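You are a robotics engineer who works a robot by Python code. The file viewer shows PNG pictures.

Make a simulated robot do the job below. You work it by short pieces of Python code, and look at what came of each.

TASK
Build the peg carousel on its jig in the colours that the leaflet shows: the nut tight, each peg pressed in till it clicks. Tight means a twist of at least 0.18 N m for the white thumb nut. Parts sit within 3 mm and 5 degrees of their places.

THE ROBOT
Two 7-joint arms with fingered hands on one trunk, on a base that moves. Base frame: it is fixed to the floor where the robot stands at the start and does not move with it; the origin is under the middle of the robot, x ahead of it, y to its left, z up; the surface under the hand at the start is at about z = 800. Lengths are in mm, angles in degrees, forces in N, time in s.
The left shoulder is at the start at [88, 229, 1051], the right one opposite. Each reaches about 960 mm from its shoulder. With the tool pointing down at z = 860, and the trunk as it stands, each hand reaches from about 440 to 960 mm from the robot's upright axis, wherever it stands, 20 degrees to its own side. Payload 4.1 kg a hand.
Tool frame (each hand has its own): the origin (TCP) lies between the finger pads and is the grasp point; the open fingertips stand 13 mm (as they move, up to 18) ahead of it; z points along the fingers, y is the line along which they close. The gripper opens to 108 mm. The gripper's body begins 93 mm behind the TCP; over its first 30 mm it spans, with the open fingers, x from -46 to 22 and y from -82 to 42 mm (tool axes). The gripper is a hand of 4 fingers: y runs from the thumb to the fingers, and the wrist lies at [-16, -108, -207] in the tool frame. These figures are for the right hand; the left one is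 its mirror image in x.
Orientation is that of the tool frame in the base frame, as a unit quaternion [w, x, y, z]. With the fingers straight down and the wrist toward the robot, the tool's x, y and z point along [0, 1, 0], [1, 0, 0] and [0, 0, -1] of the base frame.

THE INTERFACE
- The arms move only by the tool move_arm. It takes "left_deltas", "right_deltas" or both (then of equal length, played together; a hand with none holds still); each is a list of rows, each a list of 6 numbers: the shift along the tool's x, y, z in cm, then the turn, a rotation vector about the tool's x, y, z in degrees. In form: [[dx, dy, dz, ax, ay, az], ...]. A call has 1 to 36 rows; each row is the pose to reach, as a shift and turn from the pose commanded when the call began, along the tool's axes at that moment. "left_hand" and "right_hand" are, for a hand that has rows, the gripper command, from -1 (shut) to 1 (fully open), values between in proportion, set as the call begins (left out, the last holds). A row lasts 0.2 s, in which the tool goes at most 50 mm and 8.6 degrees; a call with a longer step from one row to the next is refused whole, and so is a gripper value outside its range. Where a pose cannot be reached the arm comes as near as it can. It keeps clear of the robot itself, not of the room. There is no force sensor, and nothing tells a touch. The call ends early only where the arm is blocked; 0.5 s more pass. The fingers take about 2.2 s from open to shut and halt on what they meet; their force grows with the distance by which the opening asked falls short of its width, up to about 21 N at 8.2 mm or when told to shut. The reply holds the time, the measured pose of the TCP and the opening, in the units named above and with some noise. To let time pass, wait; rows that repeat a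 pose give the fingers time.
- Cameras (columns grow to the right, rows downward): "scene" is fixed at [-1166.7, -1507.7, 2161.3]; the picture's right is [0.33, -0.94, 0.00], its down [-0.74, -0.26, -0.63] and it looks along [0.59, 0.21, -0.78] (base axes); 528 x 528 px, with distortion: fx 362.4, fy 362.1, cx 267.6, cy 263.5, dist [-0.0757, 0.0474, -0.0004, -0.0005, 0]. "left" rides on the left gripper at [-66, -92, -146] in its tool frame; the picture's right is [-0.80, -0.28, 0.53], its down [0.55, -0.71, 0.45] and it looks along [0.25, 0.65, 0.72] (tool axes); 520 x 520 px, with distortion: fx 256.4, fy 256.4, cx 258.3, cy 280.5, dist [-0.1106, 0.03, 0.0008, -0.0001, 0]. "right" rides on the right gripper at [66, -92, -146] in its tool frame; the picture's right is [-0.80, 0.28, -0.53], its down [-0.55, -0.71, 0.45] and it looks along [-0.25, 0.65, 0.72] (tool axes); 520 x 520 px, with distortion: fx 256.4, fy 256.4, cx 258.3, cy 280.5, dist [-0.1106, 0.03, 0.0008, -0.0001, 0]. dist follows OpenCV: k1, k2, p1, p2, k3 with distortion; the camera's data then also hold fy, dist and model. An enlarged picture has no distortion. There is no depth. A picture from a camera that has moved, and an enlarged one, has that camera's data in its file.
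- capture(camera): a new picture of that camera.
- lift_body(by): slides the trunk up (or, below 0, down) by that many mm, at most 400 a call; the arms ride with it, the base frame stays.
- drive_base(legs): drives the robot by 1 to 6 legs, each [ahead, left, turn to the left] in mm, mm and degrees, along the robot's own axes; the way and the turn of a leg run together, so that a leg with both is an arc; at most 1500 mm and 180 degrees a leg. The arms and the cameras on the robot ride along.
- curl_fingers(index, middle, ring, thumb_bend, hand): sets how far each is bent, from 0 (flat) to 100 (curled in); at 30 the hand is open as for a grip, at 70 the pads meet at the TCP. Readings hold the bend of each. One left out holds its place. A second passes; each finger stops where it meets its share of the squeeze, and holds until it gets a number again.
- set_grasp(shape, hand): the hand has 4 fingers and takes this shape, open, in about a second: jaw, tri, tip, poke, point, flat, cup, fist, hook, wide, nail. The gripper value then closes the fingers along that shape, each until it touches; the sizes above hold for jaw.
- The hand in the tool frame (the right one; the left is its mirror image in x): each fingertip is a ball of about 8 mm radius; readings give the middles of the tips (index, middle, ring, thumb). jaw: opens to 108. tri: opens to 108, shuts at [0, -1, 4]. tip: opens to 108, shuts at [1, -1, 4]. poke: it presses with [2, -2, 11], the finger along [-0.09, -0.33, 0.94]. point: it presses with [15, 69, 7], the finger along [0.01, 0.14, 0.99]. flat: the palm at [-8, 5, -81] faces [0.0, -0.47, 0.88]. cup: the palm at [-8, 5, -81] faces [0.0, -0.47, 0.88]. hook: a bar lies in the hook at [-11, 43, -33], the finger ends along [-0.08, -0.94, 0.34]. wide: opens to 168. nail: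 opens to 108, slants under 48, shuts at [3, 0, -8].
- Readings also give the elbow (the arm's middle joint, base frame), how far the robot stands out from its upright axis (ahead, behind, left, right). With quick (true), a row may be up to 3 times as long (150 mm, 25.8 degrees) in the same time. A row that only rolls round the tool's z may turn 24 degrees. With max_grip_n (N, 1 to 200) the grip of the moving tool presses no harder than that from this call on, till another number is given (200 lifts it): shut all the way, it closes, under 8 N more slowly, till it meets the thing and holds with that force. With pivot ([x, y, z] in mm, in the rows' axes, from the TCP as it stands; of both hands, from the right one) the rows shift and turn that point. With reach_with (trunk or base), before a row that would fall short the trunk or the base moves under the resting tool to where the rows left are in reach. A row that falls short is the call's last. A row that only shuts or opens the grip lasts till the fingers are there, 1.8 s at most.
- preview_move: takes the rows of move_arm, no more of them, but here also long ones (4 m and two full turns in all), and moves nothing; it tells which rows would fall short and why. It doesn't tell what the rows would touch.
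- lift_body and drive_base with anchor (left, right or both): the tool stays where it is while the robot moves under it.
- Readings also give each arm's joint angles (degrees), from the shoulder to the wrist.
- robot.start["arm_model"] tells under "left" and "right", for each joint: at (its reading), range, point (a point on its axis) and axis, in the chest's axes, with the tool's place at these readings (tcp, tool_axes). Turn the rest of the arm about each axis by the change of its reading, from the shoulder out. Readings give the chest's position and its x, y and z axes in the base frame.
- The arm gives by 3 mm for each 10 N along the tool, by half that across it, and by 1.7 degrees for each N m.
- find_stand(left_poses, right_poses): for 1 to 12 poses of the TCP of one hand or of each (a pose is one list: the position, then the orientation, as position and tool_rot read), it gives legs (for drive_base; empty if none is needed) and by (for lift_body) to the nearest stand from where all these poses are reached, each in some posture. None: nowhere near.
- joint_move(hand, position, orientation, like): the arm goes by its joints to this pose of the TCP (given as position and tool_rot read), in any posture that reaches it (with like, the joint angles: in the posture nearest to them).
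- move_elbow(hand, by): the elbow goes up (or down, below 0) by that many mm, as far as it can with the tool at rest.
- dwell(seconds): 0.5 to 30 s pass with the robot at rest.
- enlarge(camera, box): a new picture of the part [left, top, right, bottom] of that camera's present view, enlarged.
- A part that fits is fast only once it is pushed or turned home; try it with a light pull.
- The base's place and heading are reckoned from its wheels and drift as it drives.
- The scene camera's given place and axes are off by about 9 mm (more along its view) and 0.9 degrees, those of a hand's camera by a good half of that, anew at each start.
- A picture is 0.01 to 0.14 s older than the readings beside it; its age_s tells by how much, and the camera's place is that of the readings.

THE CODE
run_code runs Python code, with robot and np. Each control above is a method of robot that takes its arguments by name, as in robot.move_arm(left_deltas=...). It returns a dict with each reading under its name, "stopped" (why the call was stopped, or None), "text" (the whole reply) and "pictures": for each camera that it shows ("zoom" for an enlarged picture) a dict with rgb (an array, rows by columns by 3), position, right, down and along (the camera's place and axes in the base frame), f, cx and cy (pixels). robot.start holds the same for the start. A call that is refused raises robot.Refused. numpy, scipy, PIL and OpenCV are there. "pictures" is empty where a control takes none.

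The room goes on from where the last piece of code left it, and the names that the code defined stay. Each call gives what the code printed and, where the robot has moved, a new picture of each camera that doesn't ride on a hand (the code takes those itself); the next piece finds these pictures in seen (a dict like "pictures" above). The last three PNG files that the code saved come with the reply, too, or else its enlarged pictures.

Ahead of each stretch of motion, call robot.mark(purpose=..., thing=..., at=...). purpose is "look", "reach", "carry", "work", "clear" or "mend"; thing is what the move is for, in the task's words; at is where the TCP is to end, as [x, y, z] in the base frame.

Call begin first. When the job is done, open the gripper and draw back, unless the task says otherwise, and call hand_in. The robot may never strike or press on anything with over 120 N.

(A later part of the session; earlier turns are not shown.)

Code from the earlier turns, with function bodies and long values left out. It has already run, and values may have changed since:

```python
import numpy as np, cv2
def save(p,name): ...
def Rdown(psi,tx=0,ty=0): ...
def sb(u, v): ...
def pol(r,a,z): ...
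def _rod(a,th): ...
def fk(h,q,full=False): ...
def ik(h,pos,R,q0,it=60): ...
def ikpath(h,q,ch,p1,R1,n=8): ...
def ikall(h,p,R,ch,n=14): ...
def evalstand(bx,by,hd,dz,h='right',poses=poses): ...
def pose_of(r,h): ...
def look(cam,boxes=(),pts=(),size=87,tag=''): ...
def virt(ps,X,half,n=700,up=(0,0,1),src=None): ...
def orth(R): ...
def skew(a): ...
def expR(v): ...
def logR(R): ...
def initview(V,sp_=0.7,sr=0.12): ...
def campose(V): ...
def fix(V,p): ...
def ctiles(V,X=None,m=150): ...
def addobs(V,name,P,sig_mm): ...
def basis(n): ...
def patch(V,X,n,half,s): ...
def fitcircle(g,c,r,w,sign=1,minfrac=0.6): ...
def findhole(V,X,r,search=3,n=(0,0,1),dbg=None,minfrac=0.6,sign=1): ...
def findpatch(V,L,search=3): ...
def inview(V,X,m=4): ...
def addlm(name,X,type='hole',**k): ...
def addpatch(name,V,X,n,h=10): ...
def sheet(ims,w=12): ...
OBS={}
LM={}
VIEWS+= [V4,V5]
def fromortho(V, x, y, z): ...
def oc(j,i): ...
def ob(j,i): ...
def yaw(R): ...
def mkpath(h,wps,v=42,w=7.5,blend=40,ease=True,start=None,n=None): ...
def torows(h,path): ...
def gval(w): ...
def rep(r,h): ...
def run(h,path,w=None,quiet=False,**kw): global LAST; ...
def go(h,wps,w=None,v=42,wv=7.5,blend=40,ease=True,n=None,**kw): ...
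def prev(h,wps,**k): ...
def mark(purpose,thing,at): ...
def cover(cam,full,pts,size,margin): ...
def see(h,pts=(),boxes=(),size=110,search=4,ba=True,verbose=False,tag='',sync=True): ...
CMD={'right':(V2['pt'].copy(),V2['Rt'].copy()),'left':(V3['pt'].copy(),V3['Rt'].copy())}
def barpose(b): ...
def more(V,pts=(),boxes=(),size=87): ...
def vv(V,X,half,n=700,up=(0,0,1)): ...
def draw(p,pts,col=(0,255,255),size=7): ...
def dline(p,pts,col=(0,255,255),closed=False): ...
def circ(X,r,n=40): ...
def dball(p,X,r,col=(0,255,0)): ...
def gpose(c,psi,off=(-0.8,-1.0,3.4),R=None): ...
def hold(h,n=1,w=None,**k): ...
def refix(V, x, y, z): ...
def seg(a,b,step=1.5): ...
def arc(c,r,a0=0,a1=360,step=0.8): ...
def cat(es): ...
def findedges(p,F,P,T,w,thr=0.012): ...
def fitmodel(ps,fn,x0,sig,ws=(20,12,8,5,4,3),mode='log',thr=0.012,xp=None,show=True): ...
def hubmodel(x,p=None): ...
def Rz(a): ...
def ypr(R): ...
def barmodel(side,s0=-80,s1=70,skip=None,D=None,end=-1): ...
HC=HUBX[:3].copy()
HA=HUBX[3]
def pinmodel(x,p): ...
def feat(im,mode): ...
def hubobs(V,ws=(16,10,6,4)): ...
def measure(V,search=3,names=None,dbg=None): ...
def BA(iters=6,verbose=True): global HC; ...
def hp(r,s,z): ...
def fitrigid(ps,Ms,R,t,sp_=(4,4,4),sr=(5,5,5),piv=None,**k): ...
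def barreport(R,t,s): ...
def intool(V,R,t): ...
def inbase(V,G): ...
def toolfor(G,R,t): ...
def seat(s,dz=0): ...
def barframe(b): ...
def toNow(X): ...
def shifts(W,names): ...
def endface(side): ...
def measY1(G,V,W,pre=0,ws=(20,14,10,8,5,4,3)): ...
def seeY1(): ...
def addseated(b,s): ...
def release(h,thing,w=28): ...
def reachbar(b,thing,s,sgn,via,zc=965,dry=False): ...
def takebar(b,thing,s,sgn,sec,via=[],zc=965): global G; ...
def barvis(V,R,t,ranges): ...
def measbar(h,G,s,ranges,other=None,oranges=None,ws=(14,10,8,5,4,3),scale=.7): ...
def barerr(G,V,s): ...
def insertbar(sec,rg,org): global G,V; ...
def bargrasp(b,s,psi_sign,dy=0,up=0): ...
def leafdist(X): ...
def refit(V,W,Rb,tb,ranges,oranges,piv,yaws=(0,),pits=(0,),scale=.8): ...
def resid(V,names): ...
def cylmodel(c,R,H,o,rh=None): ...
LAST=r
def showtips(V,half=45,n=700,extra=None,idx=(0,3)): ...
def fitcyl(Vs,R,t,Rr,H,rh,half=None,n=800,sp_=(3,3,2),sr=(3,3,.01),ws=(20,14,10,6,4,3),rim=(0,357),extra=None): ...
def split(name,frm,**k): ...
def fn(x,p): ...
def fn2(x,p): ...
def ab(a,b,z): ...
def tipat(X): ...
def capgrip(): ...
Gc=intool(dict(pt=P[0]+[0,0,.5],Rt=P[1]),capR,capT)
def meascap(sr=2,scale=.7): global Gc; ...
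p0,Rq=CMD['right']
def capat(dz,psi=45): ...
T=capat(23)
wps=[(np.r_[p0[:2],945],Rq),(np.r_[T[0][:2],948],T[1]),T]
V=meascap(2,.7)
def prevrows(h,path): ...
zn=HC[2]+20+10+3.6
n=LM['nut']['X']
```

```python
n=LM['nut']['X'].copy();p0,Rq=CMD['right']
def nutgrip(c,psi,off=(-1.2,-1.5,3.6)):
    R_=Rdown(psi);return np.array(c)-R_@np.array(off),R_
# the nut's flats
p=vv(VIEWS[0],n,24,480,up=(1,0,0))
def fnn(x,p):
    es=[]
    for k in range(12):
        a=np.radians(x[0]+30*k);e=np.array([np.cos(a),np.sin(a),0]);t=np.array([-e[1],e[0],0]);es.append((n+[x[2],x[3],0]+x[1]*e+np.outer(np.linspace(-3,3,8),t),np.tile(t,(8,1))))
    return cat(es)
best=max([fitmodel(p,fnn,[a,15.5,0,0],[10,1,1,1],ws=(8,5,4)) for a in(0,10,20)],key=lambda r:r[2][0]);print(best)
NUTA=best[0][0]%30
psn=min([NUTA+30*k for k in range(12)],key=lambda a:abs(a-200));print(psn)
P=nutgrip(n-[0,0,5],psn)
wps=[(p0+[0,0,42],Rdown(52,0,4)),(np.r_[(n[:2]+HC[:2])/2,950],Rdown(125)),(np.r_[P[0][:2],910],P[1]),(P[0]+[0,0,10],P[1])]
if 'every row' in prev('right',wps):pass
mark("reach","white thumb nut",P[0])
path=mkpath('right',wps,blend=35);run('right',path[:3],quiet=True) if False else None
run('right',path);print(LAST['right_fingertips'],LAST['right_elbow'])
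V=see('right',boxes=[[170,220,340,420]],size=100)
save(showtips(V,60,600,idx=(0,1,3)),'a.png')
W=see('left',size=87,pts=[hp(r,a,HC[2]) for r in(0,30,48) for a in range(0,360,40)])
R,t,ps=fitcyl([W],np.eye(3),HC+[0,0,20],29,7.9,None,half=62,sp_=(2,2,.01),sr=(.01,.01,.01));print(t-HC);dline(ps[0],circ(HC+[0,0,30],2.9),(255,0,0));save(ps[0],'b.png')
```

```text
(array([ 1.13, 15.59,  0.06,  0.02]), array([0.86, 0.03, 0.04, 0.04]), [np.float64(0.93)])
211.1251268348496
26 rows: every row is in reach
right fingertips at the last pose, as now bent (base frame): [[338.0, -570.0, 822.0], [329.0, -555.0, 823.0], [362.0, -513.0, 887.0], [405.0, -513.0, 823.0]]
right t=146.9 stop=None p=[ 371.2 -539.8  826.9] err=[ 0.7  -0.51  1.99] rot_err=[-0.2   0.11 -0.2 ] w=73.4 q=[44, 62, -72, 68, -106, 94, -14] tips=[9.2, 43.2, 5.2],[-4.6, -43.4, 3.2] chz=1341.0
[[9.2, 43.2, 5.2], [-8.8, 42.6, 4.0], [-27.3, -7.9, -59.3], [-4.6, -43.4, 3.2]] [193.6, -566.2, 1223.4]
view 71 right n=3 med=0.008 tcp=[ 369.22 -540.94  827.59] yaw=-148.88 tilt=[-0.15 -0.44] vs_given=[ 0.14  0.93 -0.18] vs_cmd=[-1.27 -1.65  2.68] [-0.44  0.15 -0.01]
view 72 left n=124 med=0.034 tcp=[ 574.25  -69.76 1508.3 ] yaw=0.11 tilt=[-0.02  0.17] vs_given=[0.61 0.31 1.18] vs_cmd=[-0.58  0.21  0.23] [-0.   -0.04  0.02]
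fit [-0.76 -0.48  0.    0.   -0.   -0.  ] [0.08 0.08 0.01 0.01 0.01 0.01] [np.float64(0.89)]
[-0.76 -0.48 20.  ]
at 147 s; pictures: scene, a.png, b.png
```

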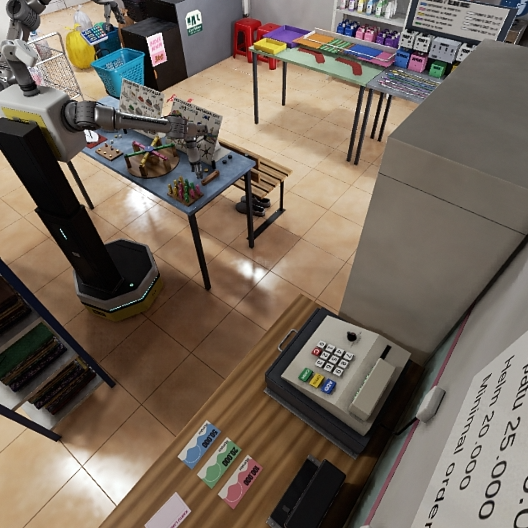

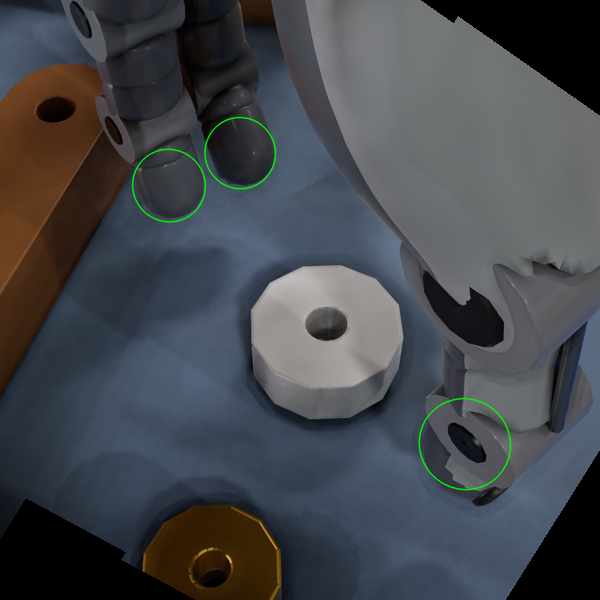

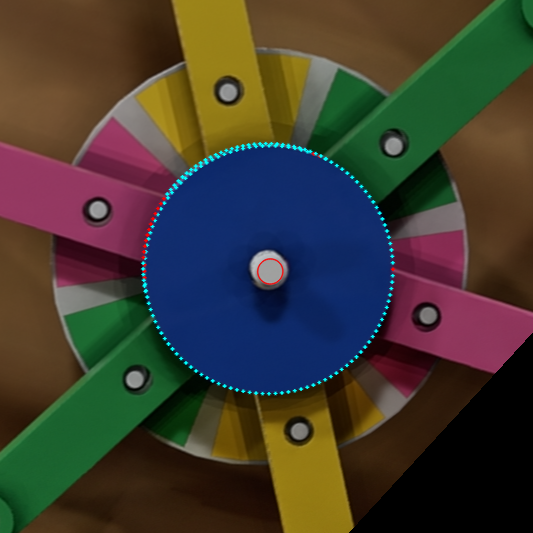

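```python
CMD['right']=(V['pt'].copy(),V['Rt'].copy());n=LM['nut']['X'].copy();LM['nut']['t1']=len(VIEWS)-1
P=nutgrip(n-[0,0,5.5],psn)
go('right',[P],n=4,w=42,quiet=True);hold('right',4,w=0,max_grip_n=12);print(LAST['right_fingertips'])
Gn=intool(dict(pt=P[0],Rt=P[1]),Rz(NUTA),n)
def nutat(zb,psi,level=True):
    # zb: height of the nut's underside over the cap's top
    R_=Rdown(psi)
    if level:R_=expR(np.cross(R_@Gn[0][:,2],[0,0,1]))@R_
    return np.r_[HC[:2],HC[2]+20+zb+16]-R_@Gn[1],R_
T=nutat(17,208)
wps=[(np.r_[P[0][:2],955],P[1]),(np.r_[T[0][:2],960],T[1]),T]
prev('right',wps)
mark("carry","white thumb nut",nutat(10,208)[0]);go('right',wps,v=38,blend=45);print(LAST['right_fingertips'],LAST['right_elbow'])
def nutmodel(o,rh=True):
    es=[];Rr=15.55;hw=3.3
    for k in range(12):
        a=np.radians(30*k);e=np.array([np.cos(a),np.sin(a),0]);t=np.array([-e[1],e[0],0]);es.append((Rr*e+np.outer(np.linspace(-hw,hw,10),t),np.tile(t,(10,1))))
        if (o-Rr*e)@e/np.linalg.norm(o)>.15:es.append((Rr*e+[0,0,-11.9]+np.outer(np.linspace(-hw,hw,10),t),np.tile(t,(10,1))))
    if rh:es.append(arc([0,0,0],4.22,step=.5))
    return cat(es)
def measnut(scale=.8,sp_=(2,2,1),sr=(2,2,8),hole=True):
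    global Gn
    R,t=CMD['right'][1]@Gn[0],CMD['right'][1]@Gn[1]+CMD['right'][0]
    V=see('right',boxes=[[200,250,320,400]],size=87)
    R,t=inbase(V,Gn)
    if hole:
        f=findhole(V,t,4.22,search=4,n=R[:,2]);t=f[0] if f else t
    p=vv(V,t-[0,0,8],36,900)
    R,t,x,sd,inl=fitrigid(p,nutmodel(R.T@(campose(V)[1]-t),hole),R,t,ws=(20,14,10,6,4,3),sp_=sp_,sr=sr,piv=[0,0,0]);print('fit',x,sd,inl)
    Gn=intool(V,R,t);print('nut underside vs stud axis / cap top',t-16*R[:,2]-HC-[0,0,20],'tilt',np.degrees(R[:2,2]),'yaw',ypr(R)[0],'in tool',Gn[1])
    save(cv2.resize(p['rgb'],None,fx=scale,fy=scale),'a.png');return V
V=measnut()
```

```text
right t=150.3 stop=None p=[ 371.2 -538.6  813.8] err=[ 0.71  0.79 -0.62] rot_err=[ 0.09 -0.31 -0.2 ] w=23.9 q=[43, 61, -72, 66, -107, 92, -15] tips=[10.4, 16.9, 3.9],[-0.8, -22.5, 2.8] chz=1341.0
[[10.4, 16.9, 3.9], [-9.7, 19.3, 3.9], [-27.2, -6.2, -69.6], [-0.8, -22.5, 2.8]]
14 rows: every row is in reach
right fingertips at the last pose, as now bent (base frame): [[395.0, -214.0, 928.0], [385.0, -197.0, 928.0], [398.0, -171.0, 1002.0], [425.0, -186.0, 929.0]]
right t=153.8 stop=None p=[ 406.3 -198.5  931.6] err=[ 2.13 -0.37 -1.08] rot_err=[ 0.1  -0.06 -0.1 ] w=23.7 q=[70, 38, -88, 78, -82, 100, 25] tips=[10.4, 16.9, 3.9],[-0.8, -22.5, 2.8] chz=1336.5
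[[10.4, 16.9, 3.9], [-9.7, 19.3, 3.9], [-26.9, -3.9, -70.7], [-0.8, -22.5, 2.8]] [333.4, -406.1, 1257.5]
view 73 right n=109 med=0.115 tcp=[ 405.4  -198.39  931.74] yaw=-151.95 tilt=[ 0.08 -0.  ] vs_given=[-0.73 -0.34 -0.23] vs_cmd=[ 1.23 -0.26 -0.94] [-0.   -0.08  0.05]
fit [ 0.74  0.03  1.    0.98  0.02 -1.23] [0.2  0.03 0.27 0.34 0.26 0.66] [np.float64(0.65)]
nut underside vs stud axis / cap top [ 0.87 -1.05 17.04] tilt [-0.11 -0.98] yaw -3.180888647537114 in tool [-0.45 -0.7  -2.9 ]
at 154 s; pictures: scene, a.png
```

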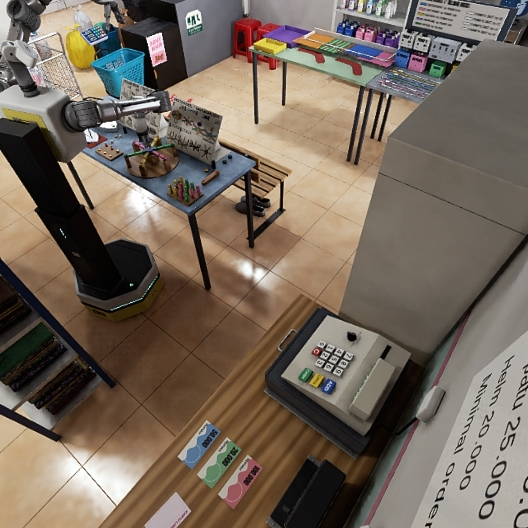

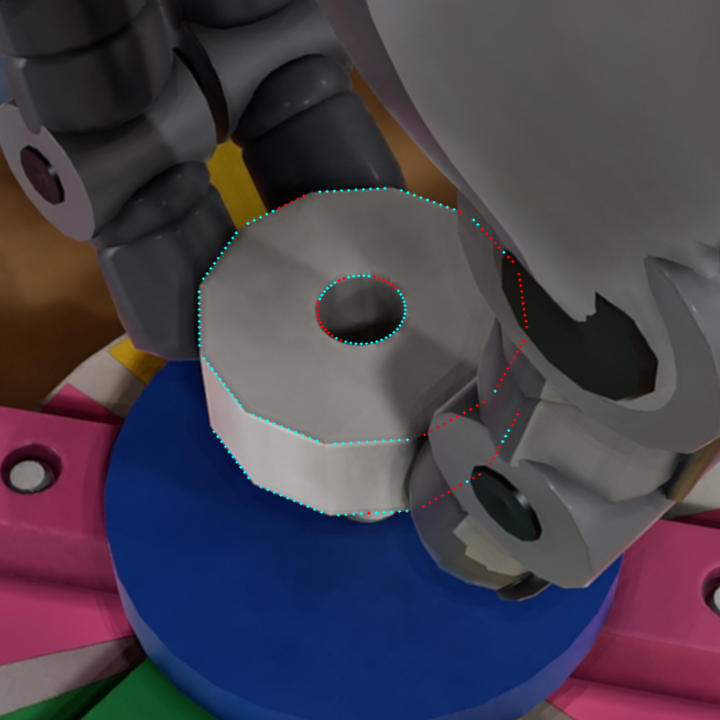

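```python
JN=['hub']+[n for n in LM if 's_' in n and '@' not in n]
for i in(60,64,69,72,73):print(i,end=' ');resid(VIEWS[i],JN+['lf0','lf8','lf19'])
```

```text
60 hub [ 0.06 -0.02]; Y2s_2 [0.09 0.06]; Y2s_3 [0.06 0.05]; G1s_2 [-0.11 -0.1 ]; G1s_3 [-0.09 -0.11]; P1s_2 [ 0.08 -0.01]; P1s_3 [ 0.   -0.01]; G2s_2 [0.03 0.07]; lf0 [-0.04 -0.01]; lf8 [-0.06 -0.03]; lf19 [-0.06  0.08]; 
64 hub [ 0.02 -0.04]; Y2s_2 [0.06 0.04]; Y2s_3 [0.06 0.03]; G1s_2 [0.25 0.17]; G1s_3 [0.28 0.15]; P1s_2 [ 0.01 -0.01]; P1s_3 [-0.08  0.05]; G2s_2 [-0.02  0.03]; lf0 [-0.05 -0.01]; lf8 [-0.08 -0.03]; lf19 [-0.09  0.05]; 
69 hub [ 0.02 -0.03]; Y1s_2 [ 0.03 -0.  ]; Y1s_3 [-0.05 -0.01]; G1s_2 [0.13 0.09]; G1s_3 [0.21 0.12]; P1s_2 [ 0.02 -0.02]; P1s_3 [-0.    0.03]; P2s_2 [-0.15  0.04]; G2s_2 [-0.   -0.03]; G2s_3 [ 0.   -0.02]; 
72 hub [-0.01 -0.09]; Y2s_2 [ 0.06 -0.15]; Y2s_3 [ 0.06 -0.05]; G1s_2 [0.22 0.14]; G1s_3 [0.29 0.1 ]; P1s_2 [-0.01  0.02]; P1s_3 [-0.06  0.02]; G2s_2 [-0.04 -0.01]; lf0 [-0.02  0.03]; lf8 [0.01 0.01]; lf19 [-0.05  0.04]; 
73 hub [-0.08 -0.09]; Y2s_2 [-0.01 -0.26]; G1s_2 [0.08 0.04]; G1s_3 [ 0.12 -0.01]; P1s_2 [-0.05  0.02]; P2s_2 [-0.09  0.12]; P2s_3 [-0.02  0.3 ]; G2s_3 [0.02 0.01];
at 154 s; pictures: none, as the robot has not moved
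```

```python
CMD['right']=(V['pt'].copy(),V['Rt'].copy())
run('right',[nutat(z,208) for z in(14,12)])
V=measnut(.5)
R,t=inbase(V,Gn);e=(t-16*R[:,2]-HC)[:2]
if np.linalg.norm(e)<0.9:
    run('right',[nutat(z,208) for z in(11,9.5,8,7)]);C0=CMD['right']
    V=measnut(.8);CMD['right']=C0
```

```text
right t=154.7 stop=None p=[ 405.7 -197.4  926.9] err=[ 1.14 -0.29  0.19] rot_err=[ 0.16 -0.07 -0.01] w=23.6 q=[70, 37, -88, 77, -82, 100, 26] tips=[10.4, 16.9, 3.9],[-0.8, -22.5, 2.8] chz=1336.5
view 74 right n=109 med=0.065 tcp=[ 404.41 -196.44  928.17] yaw=-151.91 tilt=[-0.05 -1.  ] vs_given=[-0.36 -1.8   0.47] vs_cmd=[-0.14  0.67  1.46] [-0.02  0.02  0.1 ]
fit [ 0.1   0.07  0.2   0.01 -0.08  0.02] [0.21 0.04 0.28 0.36 0.28 0.66] [np.float64(0.61)]
nut underside vs stud axis / cap top [-0.01  0.47 13.63] tilt [-0.05  0.01] yaw -3.1131458758940407 in tool [-0.3  -0.76 -3.1 ]
right t=156.0 stop=None p=[ 404.6 -196.1  921. ] err=[ 0.17  0.81 -0.54] rot_err=[ 0.16 -0.15 -0.16] w=24.1 q=[69, 37, -88, 76, -82, 100, 26] tips=[8.5, 17.4, 4.1],[-0.8, -22.5, 2.8] chz=1336.5
view 75 right n=109 med=0.056 tcp=[ 404.44 -196.75  921.13] yaw=-151.92 tilt=[-0.03 -1.02] vs_given=[-0.37  0.03 -0.28] vs_cmd=[ 0.    0.16 -0.4 ] [-0.03 -0.08  0.08]
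fit [-0.15  0.09  0.03 -0.5   0.1  -0.71] [0.21 0.03 0.28 0.35 0.3  0.67] [np.float64(0.61)]
nut underside vs stud axis / cap top [0.09 0.34 6.62] tilt [0.06 0.52] yaw -3.840798336628957 in tool [-0.53 -1.02 -3.14]
at 156 s; pictures: scene, a.png
```

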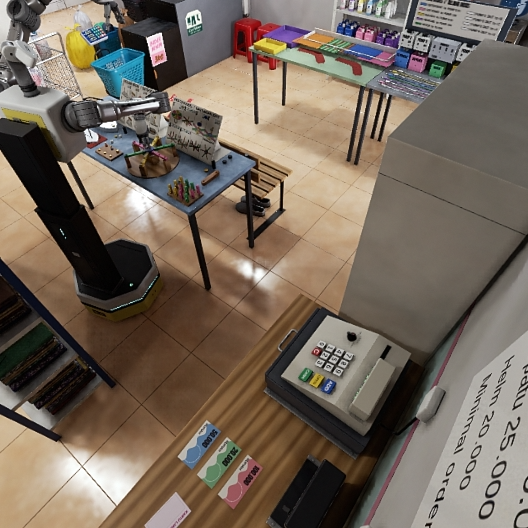

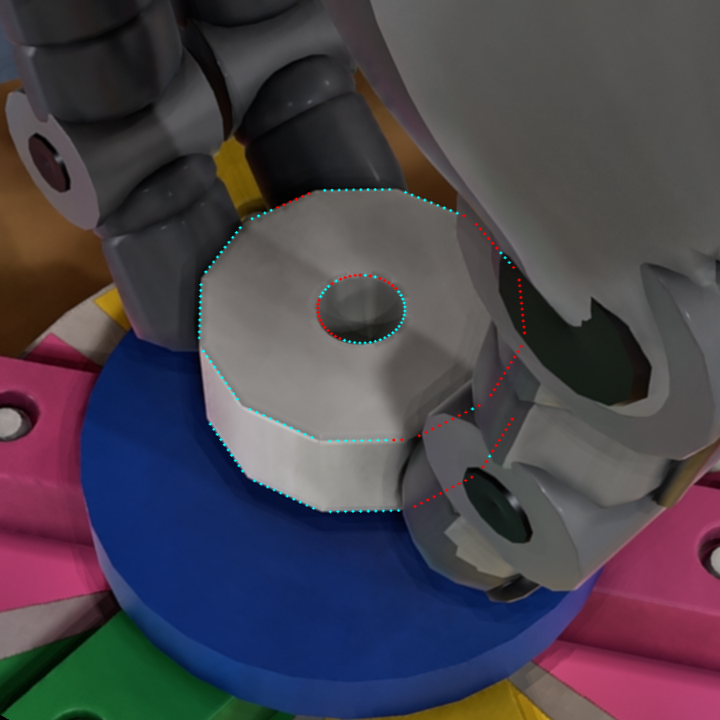

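```python
CMD['right']=(V['pt'].copy(),V['Rt'].copy())
mark("work","white thumb nut",nutat(0,30)[0])
run('right',[nutat(z,208) for z in(5,3.8)]);C0=CMD['right']
V=measnut(.6);CMD['right']=C0
```

```text
right t=156.9 stop=None p=[ 405.1 -196.1  919.8] err=[0.77 1.1  1.49] rot_err=[ 0.16  0.36 -0.52] w=23.9 q=[69, 37, -88, 76, -82, 100, 25] tips=[8.5, 17.4, 4.1],[-0.8, -22.5, 2.8] chz=1336.5
view 76 right n=108 med=0.095 tcp=[ 404.41 -197.11  919.2 ] yaw=-152.39 tilt=[-0.21 -0.47] vs_given=[ 0.32 -0.05  0.31] vs_cmd=[0.08 0.09 0.89] [ 0.02  0.24 -0.39]
fit [ 0.09  0.11  0.35 -0.42 -0.66  0.3 ] [0.22 0.03 0.3  0.34 0.29 0.68] [np.float64(0.61)]
nut underside vs stud axis / cap top [ 0.3  -0.04  5.03] tilt [-0.39  0.45] yaw -4.005835575664858 in tool [-0.5  -1.09 -3.48]
at 157 s; pictures: scene, a.png
```

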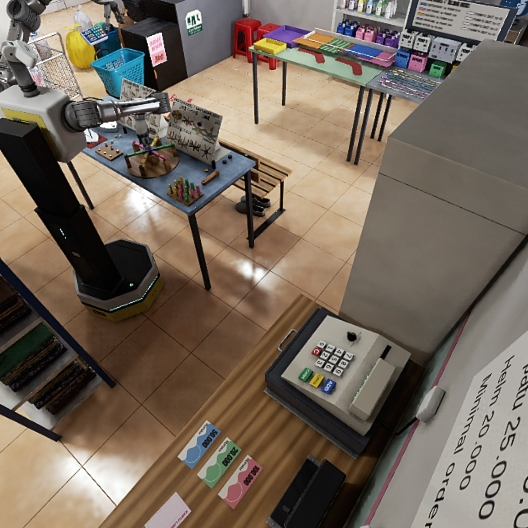

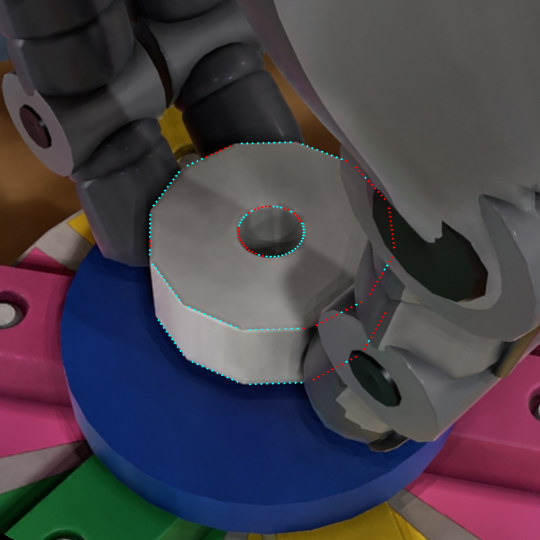

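```python
def stroke(a0,a1,z0,z1,step=14,**kw):
    n=int(np.ceil(abs(a1-a0)/step))+1;t=(np.arange(n)+.5);sp_=np.minimum(1,np.minimum(t,n-t)/1.0);s=np.cumsum(sp_)/sp_.sum()
    path=[nutat(z0+(z1-z0)*x,a0+(a1-a0)*x) for x in s]
    try: return run('right',path,**kw)
    except robot.Refused as e:
        print('refused',str(e)[:200]);return None
r=stroke(208,28,3.8,3.0)
if r is None: r=stroke(208,28,3.8,3.0,step=8)
C0=CMD['right'];V=measnut(.6);CMD['right']=C0;print(LAST['right_fingertips'],LAST['right_elbow'])
resid(V,JN)
```

```text
right t=160.8 stop=None p=[ 406.3 -195.3  915.9] err=[ 0.58 -0.03 -1.27] rot_err=[ 0.6   0.09 -0.51] w=24.8 q=[6, 22, -6, 117, -149, 81, 173] tips=[8.5, 17.4, 4.1],[-0.8, -22.5, 2.8] chz=1338.7
view 77 right n=15 med=0.082 tcp=[ 406.04 -196.32  917.82] yaw=27.72 tilt=[0.45 0.72] vs_given=[ 0.53  0.56 -0.17] vs_cmd=[ 0.31 -1.05  0.64] [ 0.69  0.15 -0.28]
fit [ 0.49  0.07  0.62  0.27 -0.2  -0.79] [0.2  0.03 0.27 0.34 0.26 0.72] [np.float64(0.61)]
nut underside vs stud axis / cap top [-0.53 -0.28  4.25] tilt [ 0.37 -0.43] yaw 175.30893809095173 in tool [ 0.47 -1.43 -4.1 ]
[[8.5, 17.4, 4.1], [-9.4, 16.8, 2.8], [-26.9, -3.9, -70.7], [-0.8, -22.5, 2.8]] [44.6, -407.9, 987.3]
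Y1s_2 [-0.36  0.08]; G1s_3 [-0.37  0.19]; P1s_2 [ 0.16 -0.25]; P1s_3 [-0.01 -0.16]; P2s_2 [-0.37 -0.29]; G2s_2 [0.08 0.22]; G2s_3 [-0.05  0.1 ];
at 161 s; pictures: scene, a.png
```

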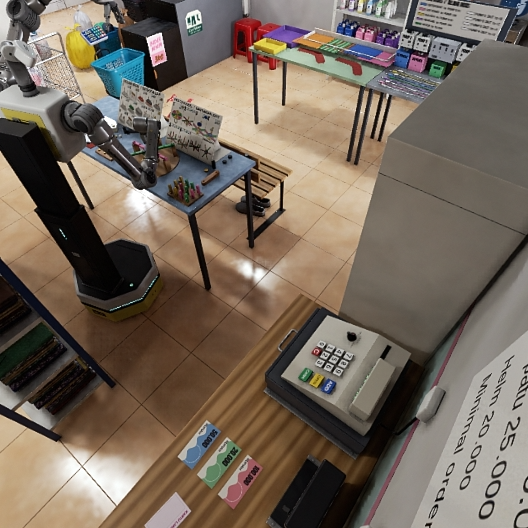

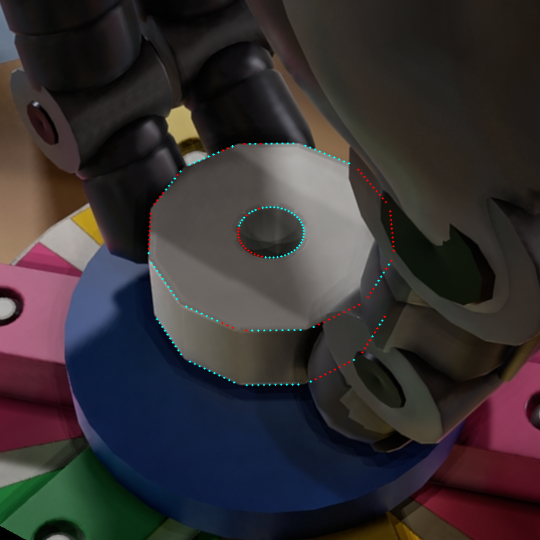

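```python
def nutheight(V,z0,yaw0=None,show=False,free=.15):
    t=HC+[0,0,36+z0];p=vv(V,t-[0,0,8],36,800);best=None
    for y in ([yaw0] if yaw0 is not None else (0,10,20)):
        R=Rz(y);r=fitrigid(p,nutmodel(R.T@(campose(V)[1]-t)),R,t,ws=(16,12,8,5,4,3),sp_=(free,free,2),sr=(.2,.2,10),piv=[0,0,0])
        if best is None or r[4][0]>best[4][0]:best=r;im=p['rgb']
    R,t=best[:2];print('nut height over cap %.2f'%(t[2]-HC[2]-36),'xy',(t-HC)[:2],'yaw%%30 %.1f'%(ypr(R)[0]%30),best[4])
    save(cv2.resize(im,(480,480)),'a.png');return t[2]-HC[2]-36,ypr(R)[0]%30
Gn=(Rdown(0).T,np.array([-0.5,-1.2,-2.3]))
def rollpath(a0,a1,z0,z1,step):
    n=int(np.ceil(abs(a1-a0)/step))+1;t=(np.arange(n)+.5);sp_=np.minimum(1,np.minimum(t,n-t)/1.0);s=np.cumsum(sp_)/sp_.sum()
    return [nutat(z0+(z1-z0)*x,a0+(a1-a0)*x) for x in s]
def seenut(sync):
    return see('right',boxes=[[200,250,320,400]],size=100,sync=sync)
def back(zn,a0,a1=212):
    run('right',[CMD['right']]*3+rollpath(a0,a1,zn,zn,22),w=44)
    V=seenut(True);return nutheight(V,zn)
def turn(zn,dz,a0=212,a1=32,N=12,step=16):
    run('right',[nutat(zn,a0)]*4+rollpath(a0,a1,zn,zn-dz,step),w=0,max_grip_n=N)
    V=seenut(False);return nutheight(V,zn-dz)
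print(nutheight(VIEWS[76],5),nutheight(V,4))
zn,ya=back(3.9,28)
zn,ya=turn(zn,1.0)
```

```text
nut height over cap 4.74 xy [0.   0.04] yaw%30 25.8 [np.float64(0.62)]
nut height over cap 3.74 xy [-0.05 -0.3 ] yaw%30 25.1 [np.float64(0.56)]
(np.float64(4.73692324518413), np.float64(25.782627427256315)) (np.float64(3.739959751324136), np.float64(25.134819321520542))
Traceback (most recent call last):
  File "code79", line 22, in <module>
    zn,ya=back(3.9,28)
          ~~~~^^^^^^^^
  File "code79", line 16, in back
    run('right',[CMD['right']]*3+rollpath(a0,a1,zn,zn,22),w=44)
    ~~~^^^^^^^^^^^^^^^^^^^^^^^^^^^^^^^^^^^^^^^^^^^^^^^^^^^^^^^^
Refused: row 4 steps farther than a row can; nothing moved
at 161 s; pictures: scene, a.png
```

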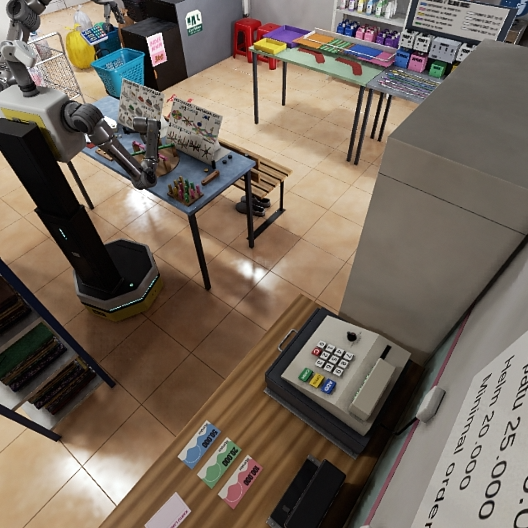

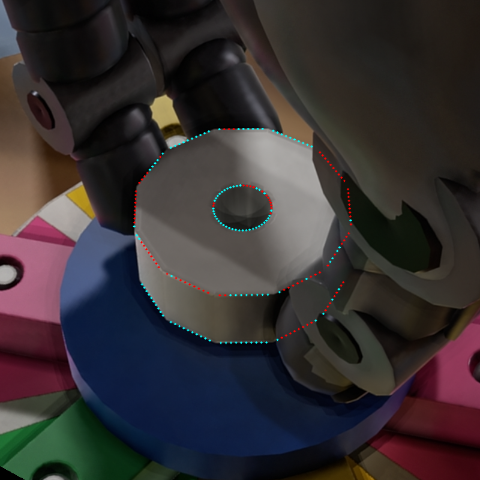

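```python
def back(zn,a0,a1=212):
    run('right',[CMD['right']]*2+[nutat(zn,a0)]+rollpath(a0,a1,zn,zn,21),w=44)
    V=seenut(True);return nutheight(V,zn)
zn,ya=back(3.74,28)
zn,ya=turn(zn,1.0)
```

```text
right t=165.0 stop=None p=[ 404.1 -196.8  918.8] err=[-0.1   0.49 -0.29] rot_err=[ 0.1  -0.06 -0.15] w=43.6 q=[68, 37, -87, 77, -85, 101, 23] tips=[8.5, 28.0, 2.9],[-2.1, -29.7, 3.2] chz=1337.9
view 78 right n=109 med=0.270 tcp=[ 404.16 -197.62  919.56] yaw=-148.14 tilt=[ 0.08 -0.07] vs_given=[ 0.14  0.14 -0.38] vs_cmd=[-0.03 -0.33  0.47] [-0.07 -0.08 -0.14]
nut height over cap 3.95 xy [ 0.04 -0.09] yaw%30 24.9 [np.float64(0.79)]
right t=169.6 stop=None p=[ 406.3 -195.   917. ] err=[ 0.61  0.17 -1.3 ] rot_err=[ 0.47  0.13 -0.15] w=22.6 q=[8, 27, -9, 116, -144, 79, 172] tips=[10.7, 15.0, 4.6],[-0.5, -23.0, 3.0] chz=1337.3
view 79 right n=113 med=0.101 tcp=[ 405.76 -194.75  917.82] yaw=31.98 tilt=[-0.05  0.79] vs_given=[ 0.43 -0.71 -0.24] vs_cmd=[ 0.06  0.42 -0.48] [ 0.79  0.05 -0.02]
nut height over cap 3.00 xy [-0.06 -0.19] yaw%30 7.4 [np.float64(0.58)]
at 170 s; pictures: scene, a.png
```

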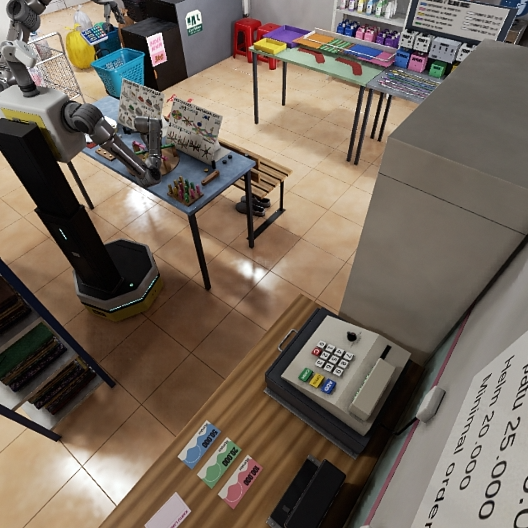

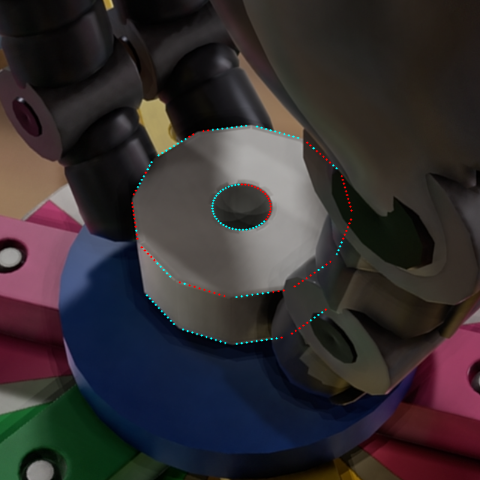

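```python
def turn(zn,dz,a0=212,a1=32,N=12,step=16):
    run('right',[nutat(zn,a0)]*5+rollpath(a0,a1,zn,zn-dz,step),w=0,max_grip_n=N)
    V=seenut(False);return nutheight(V,zn-dz)
for k in range(2):
    zn,ya=back(zn,32)
    zn,ya=turn(zn,1.0)
resid(VIEWS[-1],JN)
```

```text
right t=173.8 stop=None p=[ 403.1 -196.5  916.5] err=[-1.08  0.78 -1.86] rot_err=[ 0.11  0.2  -0.15] w=43.0 q=[68, 36, -87, 77, -85, 101, 22] tips=[9.9, 30.8, 5.0],[-3.8, -30.4, 3.3] chz=1339.3
view 80 right n=9 med=0.277 tcp=[ 403.62 -197.54  917.69] yaw=-148.06 tilt=[-0.31 -0.11] vs_given=[ 0.1   0.54 -1.05] vs_cmd=[-0.55 -0.26 -0.66] [-0.11  0.31 -0.06]
nut height over cap 3.35 xy [-0.   -0.22] yaw%30 7.8 [np.float64(0.79)]
right t=178.6 stop=None p=[ 406.7 -195.6  917.5] err=[ 1.02 -0.42 -0.2 ] rot_err=[ 0.71 -0.13 -0.31] w=21.5 q=[8, 27, -9, 116, -144, 78, 172] tips=[10.5, 14.5, 3.7],[-1.1, -22.0, 3.1] chz=1338.5
view 81 right n=113 med=0.146 tcp=[ 406.03 -194.96  917.63] yaw=31.88 tilt=[0.27 0.81] vs_given=[-0.46 -1.34 -0.92] vs_cmd=[ 0.35  0.22 -0.07] [ 0.81 -0.27 -0.12]
nut height over cap 3.48 xy [ 0.02 -0.11] yaw%30 11.4 [np.float64(0.56)]
right t=182.7 stop=None p=[ 404.8 -197.3  917.9] err=[ 0.61 -0.02 -0.94] rot_err=[ 0.51 -0.02  0.  ] w=43.7 q=[67, 37, -86, 77, -86, 101, 22] tips=[8.7, 30.2, 5.6],[-2.3, -29.5, 2.8] chz=1337.3
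view 82 right n=109 med=0.261 tcp=[ 404.16 -197.44  919.66] yaw=-147.80 tilt=[0.19 0.39] vs_given=[ 0.29 -0.22 -0.94] vs_cmd=[-0.04 -0.16  0.82] [ 0.39 -0.19  0.2 ]
nut height over cap 2.81 xy [ 0.  -0.1] yaw%30 11.9 [np.float64(0.81)]
right t=187.5 stop=None p=[ 406.4 -196.6  915.8] err=[ 0.71 -1.44 -1.37] rot_err=[ 0.    0.   -0.57] w=19.7 q=[8, 26, -9, 116, -145, 79, 173] tips=[10.0, 15.8, 4.6],[-1.7, -21.8, 3.0] chz=1337.5
view 83 right n=115 med=0.063 tcp=[ 406.14 -195.08  916.53] yaw=31.56 tilt=[0.12 0.  ] vs_given=[-0.18 -0.32  0.05] vs_cmd=[ 0.45  0.08 -0.65] [ 0.   -0.12 -0.44]
nut height over cap 2.17 xy [ 0.04 -0.05] yaw%30 14.7 [np.float64(0.56)]
hub [-0.03  0.01]; Y1s_2 [-0.31 -0.38]; G1s_3 [-0.62  0.87]; P1s_2 [0.28 0.05]; P1s_3 [ 0.06 -0.06]; P2s_2 [0.16 0.01]; G2s_2 [-0.04  0.2 ]; G2s_3 [-0.03 -0.11];
at 188 s; pictures: scene, a.png
```

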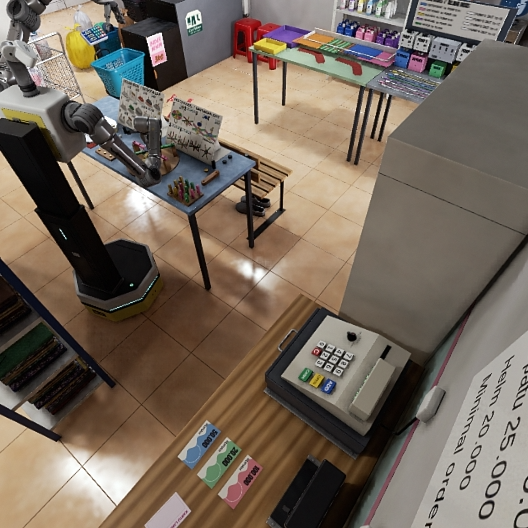

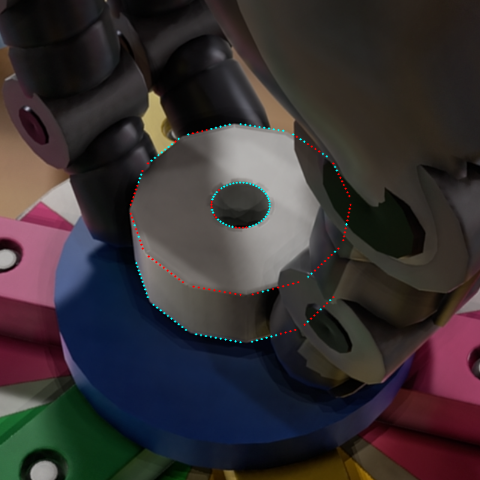

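```python
for k in range(2):
    zn,ya=back(zn,32,214)
    zn,ya=turn(zn,0.6,214,34)
    zn=min(zn,nutheight(VIEWS[-2],zn)[0]-0.6)
resid(VIEWS[-1],JN)
```

```text
right t=191.7 stop=None p=[ 405.6 -197.1  915.4] err=[ 1.38  0.2  -2.14] rot_err=[-0.15 -0.05 -0.05] w=43.9 q=[68, 36, -88, 77, -86, 101, 21] tips=[8.2, 30.1, 3.9],[-1.7, -30.8, 2.8] chz=1337.5
view 84 right n=9 med=0.221 tcp=[ 404.11 -196.94  916.61] yaw=-145.96 tilt=[ 0.23 -0.31] vs_given=[-0.57 -0.84 -0.09] vs_cmd=[-0.12  0.36 -0.93] [-0.31 -0.23  0.04]
nut height over cap 2.33 xy [-0.08  0.1 ] yaw%30 15.0 [np.float64(0.7)]
right t=196.6 stop=None p=[ 406.3 -195.5  916.8] err=[ 0.63 -0.41 -0.29] rot_err=[ 0.46  0.14 -0.21] w=22.7 q=[9, 29, -11, 115, -142, 77, 172] tips=[9.8, 15.9, 4.0],[-1.3, -21.6, 2.6] chz=1337.4
view 85 right n=113 med=0.139 tcp=[ 406.65 -195.04  916.55] yaw=33.90 tilt=[-0.    0.46] vs_given=[-0.85 -1.09 -0.31] vs_cmd=[ 0.98  0.05 -0.54] [ 0.46  0.   -0.1 ]
nut height over cap 2.02 xy [0.03 0.2 ] yaw%30 14.7 [np.float64(0.51)]
nut height over cap 2.34 xy [-0.08  0.09] yaw%30 15.0 [np.float64(0.73)]
right t=200.8 stop=None p=[ 405.2 -196.4  916.3] err=[ 0.94  0.85 -0.81] rot_err=[ 0.26  0.25 -0.36] w=44.8 q=[68, 36, -87, 77, -86, 101, 21] tips=[10.6, 28.4, 4.3],[-3.5, -29.9, 3.6] chz=1338.2
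view 86 right n=9 med=0.422 tcp=[ 404.52 -197.13  917.74] yaw=-146.19 tilt=[-0.22  0.15] vs_given=[-0.67 -0.4  -0.86] vs_cmd=[0.25 0.12 0.63] [ 0.14  0.22 -0.19]
nut height over cap 1.64 xy [ 0.07 -0.25] yaw%30 17.2 [np.float64(0.78)]
right t=205.6 stop=None p=[ 406.1 -195.7  914.3] err=[ 0.38 -0.65 -2.12] rot_err=[ 0.36 -0.06 -0.21] w=23.7 q=[9, 29, -11, 115, -142, 77, 172] tips=[9.4, 15.7, 4.1],[-1.1, -22.4, 2.7] chz=1337.7
view 87 right n=113 med=0.137 tcp=[ 406.18 -194.59  915.43] yaw=33.90 tilt=[0.06 0.42] vs_given=[-0.17 -0.02 -0.43] vs_cmd=[ 0.46  0.46 -0.99] [ 0.42 -0.06 -0.1 ]
nut height over cap 1.22 xy [0.01 0.02] yaw%30 18.8 [np.float64(0.56)]
nut height over cap 1.64 xy [ 0.07 -0.26] yaw%30 17.2 [np.float64(0.78)]
hub [0.02 0.  ]; Y1s_2 [ 0.33 -2.2 ]; G1s_3 [0.03 1.39]; P1s_2 [ 0.43 -0.06]; P1s_3 [ 0.25 -0.22]; P2s_2 [ 2.35 -0.29]; G2s_2 [-0.01  0.32]; G2s_3 [-0.07 -0.1 ];
at 206 s; pictures: scene, a.png
```

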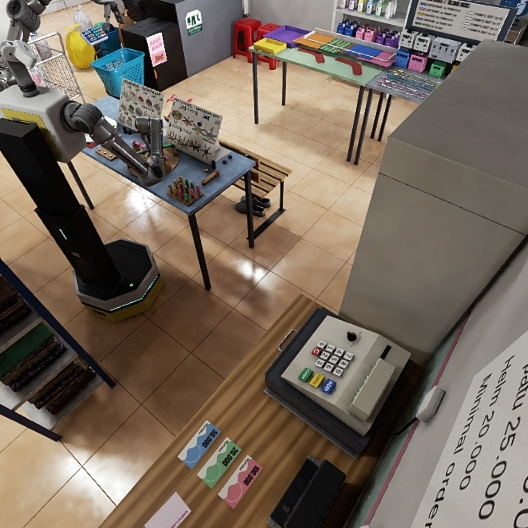

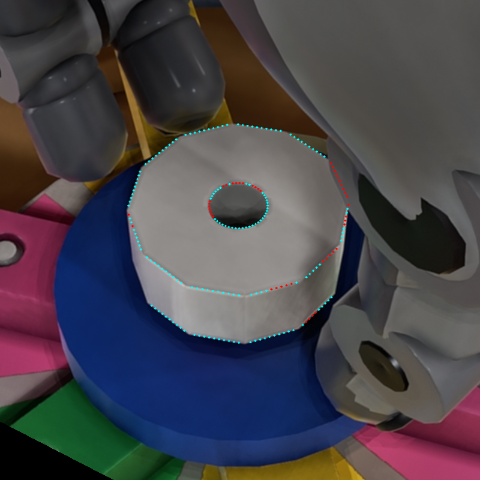

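```python
SEC={'Y2':0,'P1':60,'G2':120,'Y1':180,'P2':240,'G1':300}
def sockets(Vs,verbose=True):
    out={}
    for b,s in SEC.items():
        for k,r_ in((2,90),(3,140)):
            X=hp(r_,s,HC[2]+15);Rg=Rz(HA+s);o=[]
            for U in Vs:
                if inview(U,X):
                    f=findhole(U,X,3.4,search=6)
                    if f:o.append((U['id'],(Rg.T@(f[0]-X))[:2].round(2).tolist()));out.setdefault((b,k),[]).append(f[0])
            if verbose:print(b,r_,o)
    return out
V=VIEWS[-1];allS=[hp(r_,s,HC[2]+15) for s in range(0,360,60) for r_ in(90,140)]
more(V,pts=allS+[hp(45,a,HC[2]) for a in range(0,360,30)],size=110)
W=see('left',size=87,pts=allS+[hp(r,a,HC[2]) for r in(30,48) for a in range(0,360,40)])
sockets([V,W]);print(hubobs(W),hubobs(V))
p=vv(W,HC+[0,0,12],170,900,up=(1,0,0));draw(p,allS,(255,0,0));save(p,'a.png')
p=vv(V,HC+[0,0,12],(130,90),1100);draw(p,allS+[hp(41,s,HC[2]+11) for s in range(0,360,60)],(255,0,0));save(p,'b.png')
```

```text
view 88 left n=23 med=0.065 tcp=[ 575.03  -70.05 1507.96] yaw=0.12 tilt=[-0.12  0.19] vs_given=[-1.2   0.11  0.2 ] vs_cmd=[ 0.78 -0.29 -0.34] [0.02 0.1  0.01]
Y2 90 [(88, [0.04, -0.75])]
Y2 140 [(88, [-0.02, -0.75])]
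P1 90 [(87, [-0.06, -0.11]), (88, [0.15, -0.46])]
P1 140 [(87, [-0.53, 0.03]), (88, [0.17, -0.28])]
G2 90 [(87, [-0.05, 0.13]), (88, [-0.17, 0.3])]
G2 140 [(87, [-0.47, 0.71])]
Y1 90 [(87, [0.02, 2.0])]
Y1 140 []
P2 90 [(87, [-0.96, 1.73])]
P2 140 []
G1 90 [(88, [-0.1, 0.46])]
G1 140 [(87, [-1.3, 0.43]), (88, [-0.09, 0.78])]
None (array([ 405.02, -196.09,  881.68,   11.7 ,   25.83,   49.  ]), [np.float64(0.33)])
at 206 s; pictures: a.png, b.png
```

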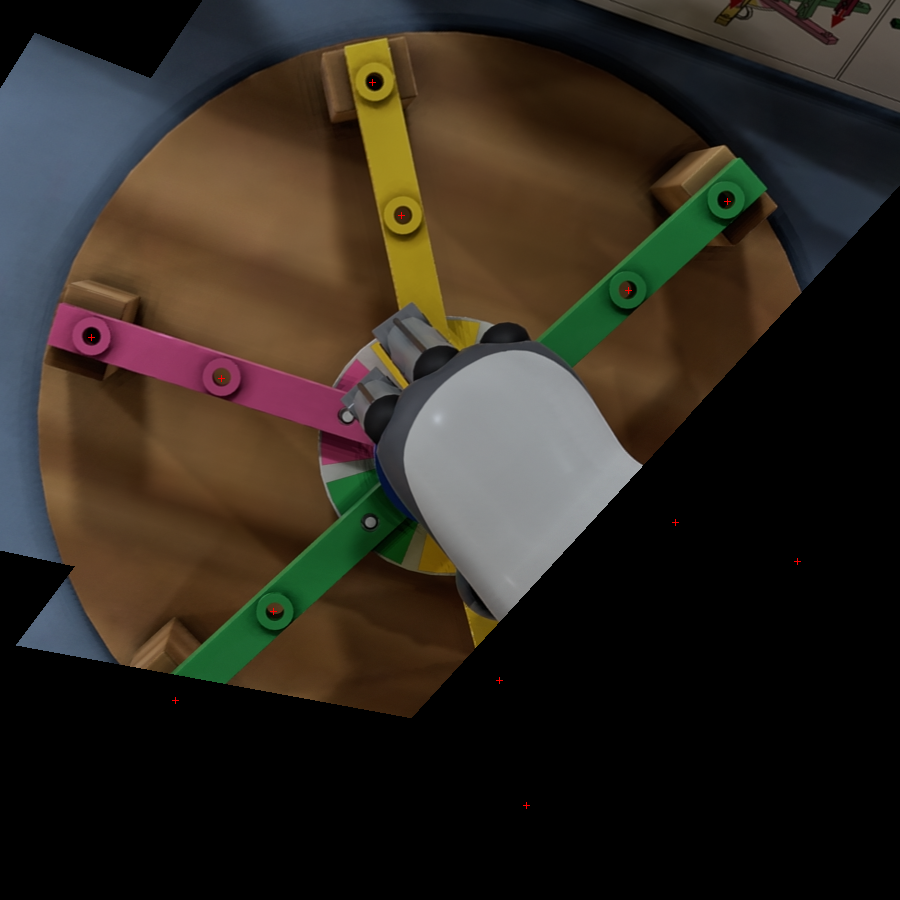

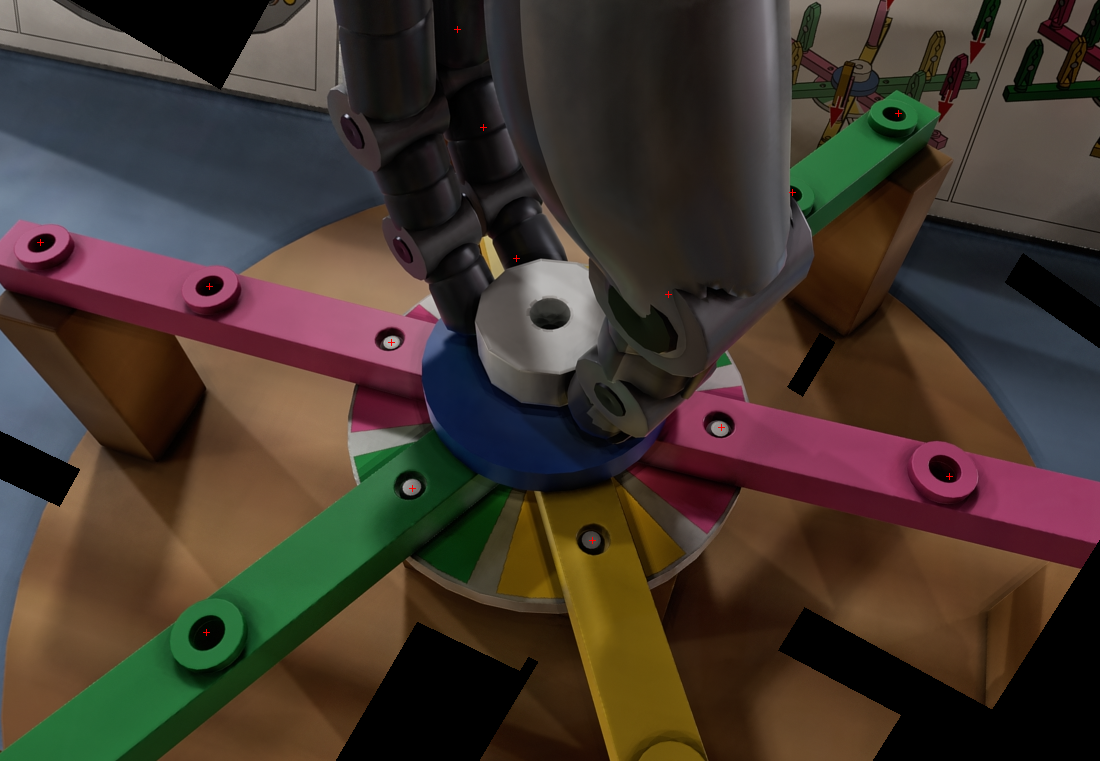

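```python
def armgrip(s,t_off,r=110,dz=0):
    Rt=Rdown(HA+s-90);c=hp(r,s,HC[2]+9.8+dz)+Rz(HA+s)@[0,t_off,0];return c-Rt@np.array([-0.5,-1.2,3.7]),Rt
p0,Rq=CMD['right'];P=armgrip(180,2.6)
mark("mend","yellow arm",P[0])
path=[CMD['right']]*2+mkpath('right',[(p0+[0,0,28],Rdown(42)),(np.r_[P[0][:2],940],P[1]),(P[0]+[0,0,3],P[1])],v=30,blend=20)
print(prevrows('right',path))
run('right',path,w=40)
for n in JN:
    if n!='hub':LM[n]['t1']=76
for key in [q for q in OBS if q[1] in JN and q[1]!='hub' and q[0]>76]:OBS.pop(key)
V=see('right',pts=allS+[hp(45,a,HC[2]) for a in range(0,360,30)],boxes=[[170,230,330,400]])
sockets([V]);save(showtips(V,70,700,idx=(0,1,3)),'a.png')
```

```text
every row is in reach
right t=209.8 stop=None p=[ 297.2 -219.4  898. ] err=[ 0.01  0.96 -0.18] rot_err=[ 0.07  0.47 -0.23] w=40.2 q=[10, 41, -21, 106, -103, 86, 108] tips=[10.0, 29.0, 3.6],[-2.0, -29.3, 4.0] chz=1338.4
view 89 right n=1 med=0.003 tcp=[ 296.22 -219.5   898.99] yaw=102.04 tilt=[-0.52  0.19] vs_given=[ 0.03 -0.18 -0.06] vs_cmd=[-0.97  0.86  0.82] [0.19 0.52 0.11]
Y2 90 [(89, [-0.56, -0.63])]
Y2 140 [(89, [-0.79, -0.78])]
P1 90 [(89, [-0.04, 0.27])]
P1 140 []
G2 90 []
G2 140 []
Y1 90 []
Y1 140 [(89, [0.87, 4.49])]
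P2 90 [(89, [-0.07, 1.68])]
P2 140 []
G1 90 [(89, [-0.38, -0.12])]
G1 140 []
at 210 s; pictures: scene, a.png
```

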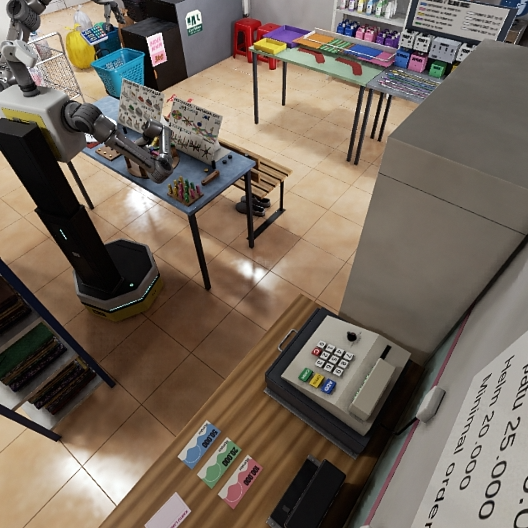

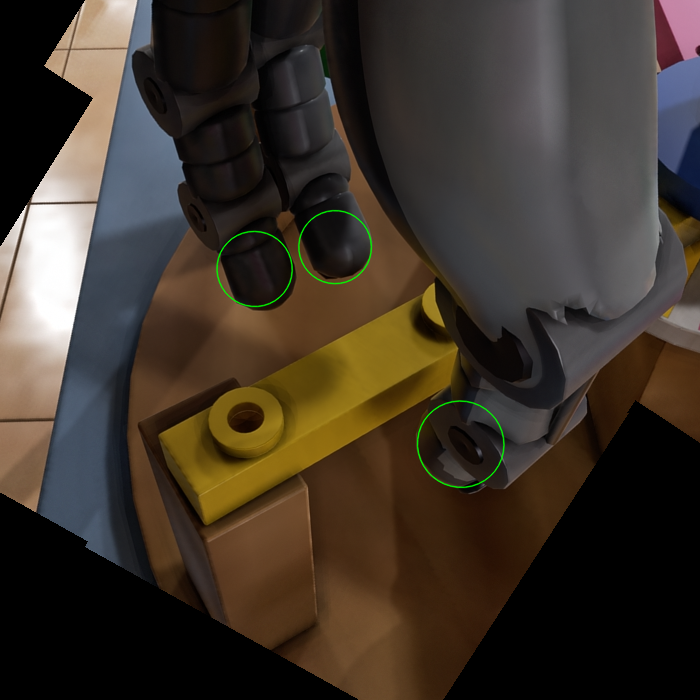

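```python
def pillarmodel(s,V):
    Rg=Rz(HA+s);c=hp(140,s,HC[2]);return Rg,c
CMD['right']=(V['pt'].copy(),V['Rt'].copy())
P=armgrip(180,0.0)
run('right',[P]*6,w=0,max_grip_n=5)
V=see('right',pts=allS+[hp(45,a,HC[2]) for a in range(0,360,30)],boxes=[[170,230,330,400]])
sockets([V]);p=showtips(V,70,800,idx=(0,1,3));Rg,c=pillarmodel(180,V)
dline(p,[c+Rg@[a,b,0] for a,b in[(-12,-18),(12,-18),(12,18),(-12,18)]],(255,0,0),True);dline(p,[c+Rg@[a,b,12] for a,b in[(-60,-8),(15,-8),(15,8),(-60,8)]],(0,255,255));save(p,'a.png')
```

```text
right t=211.5 stop=None p=[ 298.1 -218.7  893.7] err=[ 1.47 -0.82 -1.48] rot_err=[ 0.02 -0.23 -0.  ] w=8.5 q=[9, 40, -21, 106, -104, 85, 108] tips=[10.9, 9.5, 4.8],[-0.9, -19.0, 4.2] chz=1338.4
view 90 right n=101 med=0.061 tcp=[ 297.22 -217.8   895.08] yaw=102.00 tilt=[ 0.06 -0.01] vs_given=[ 0.32 -0.79 -0.72] vs_cmd=[ 0.6   0.08 -0.09] [-0.01 -0.06  0.06]
Y2 90 [(90, [-0.29, -0.67])]
Y2 140 [(90, [-0.63, -0.88])]
P1 90 [(90, [0.28, -0.19])]
P1 140 []
G2 90 []
G2 140 []
Y1 90 []
Y1 140 [(90, [0.56, 4.78])]
P2 90 [(90, [-0.36, 1.98])]
P2 140 []
G1 90 []
G1 140 []
at 211 s; pictures: scene, a.png
```

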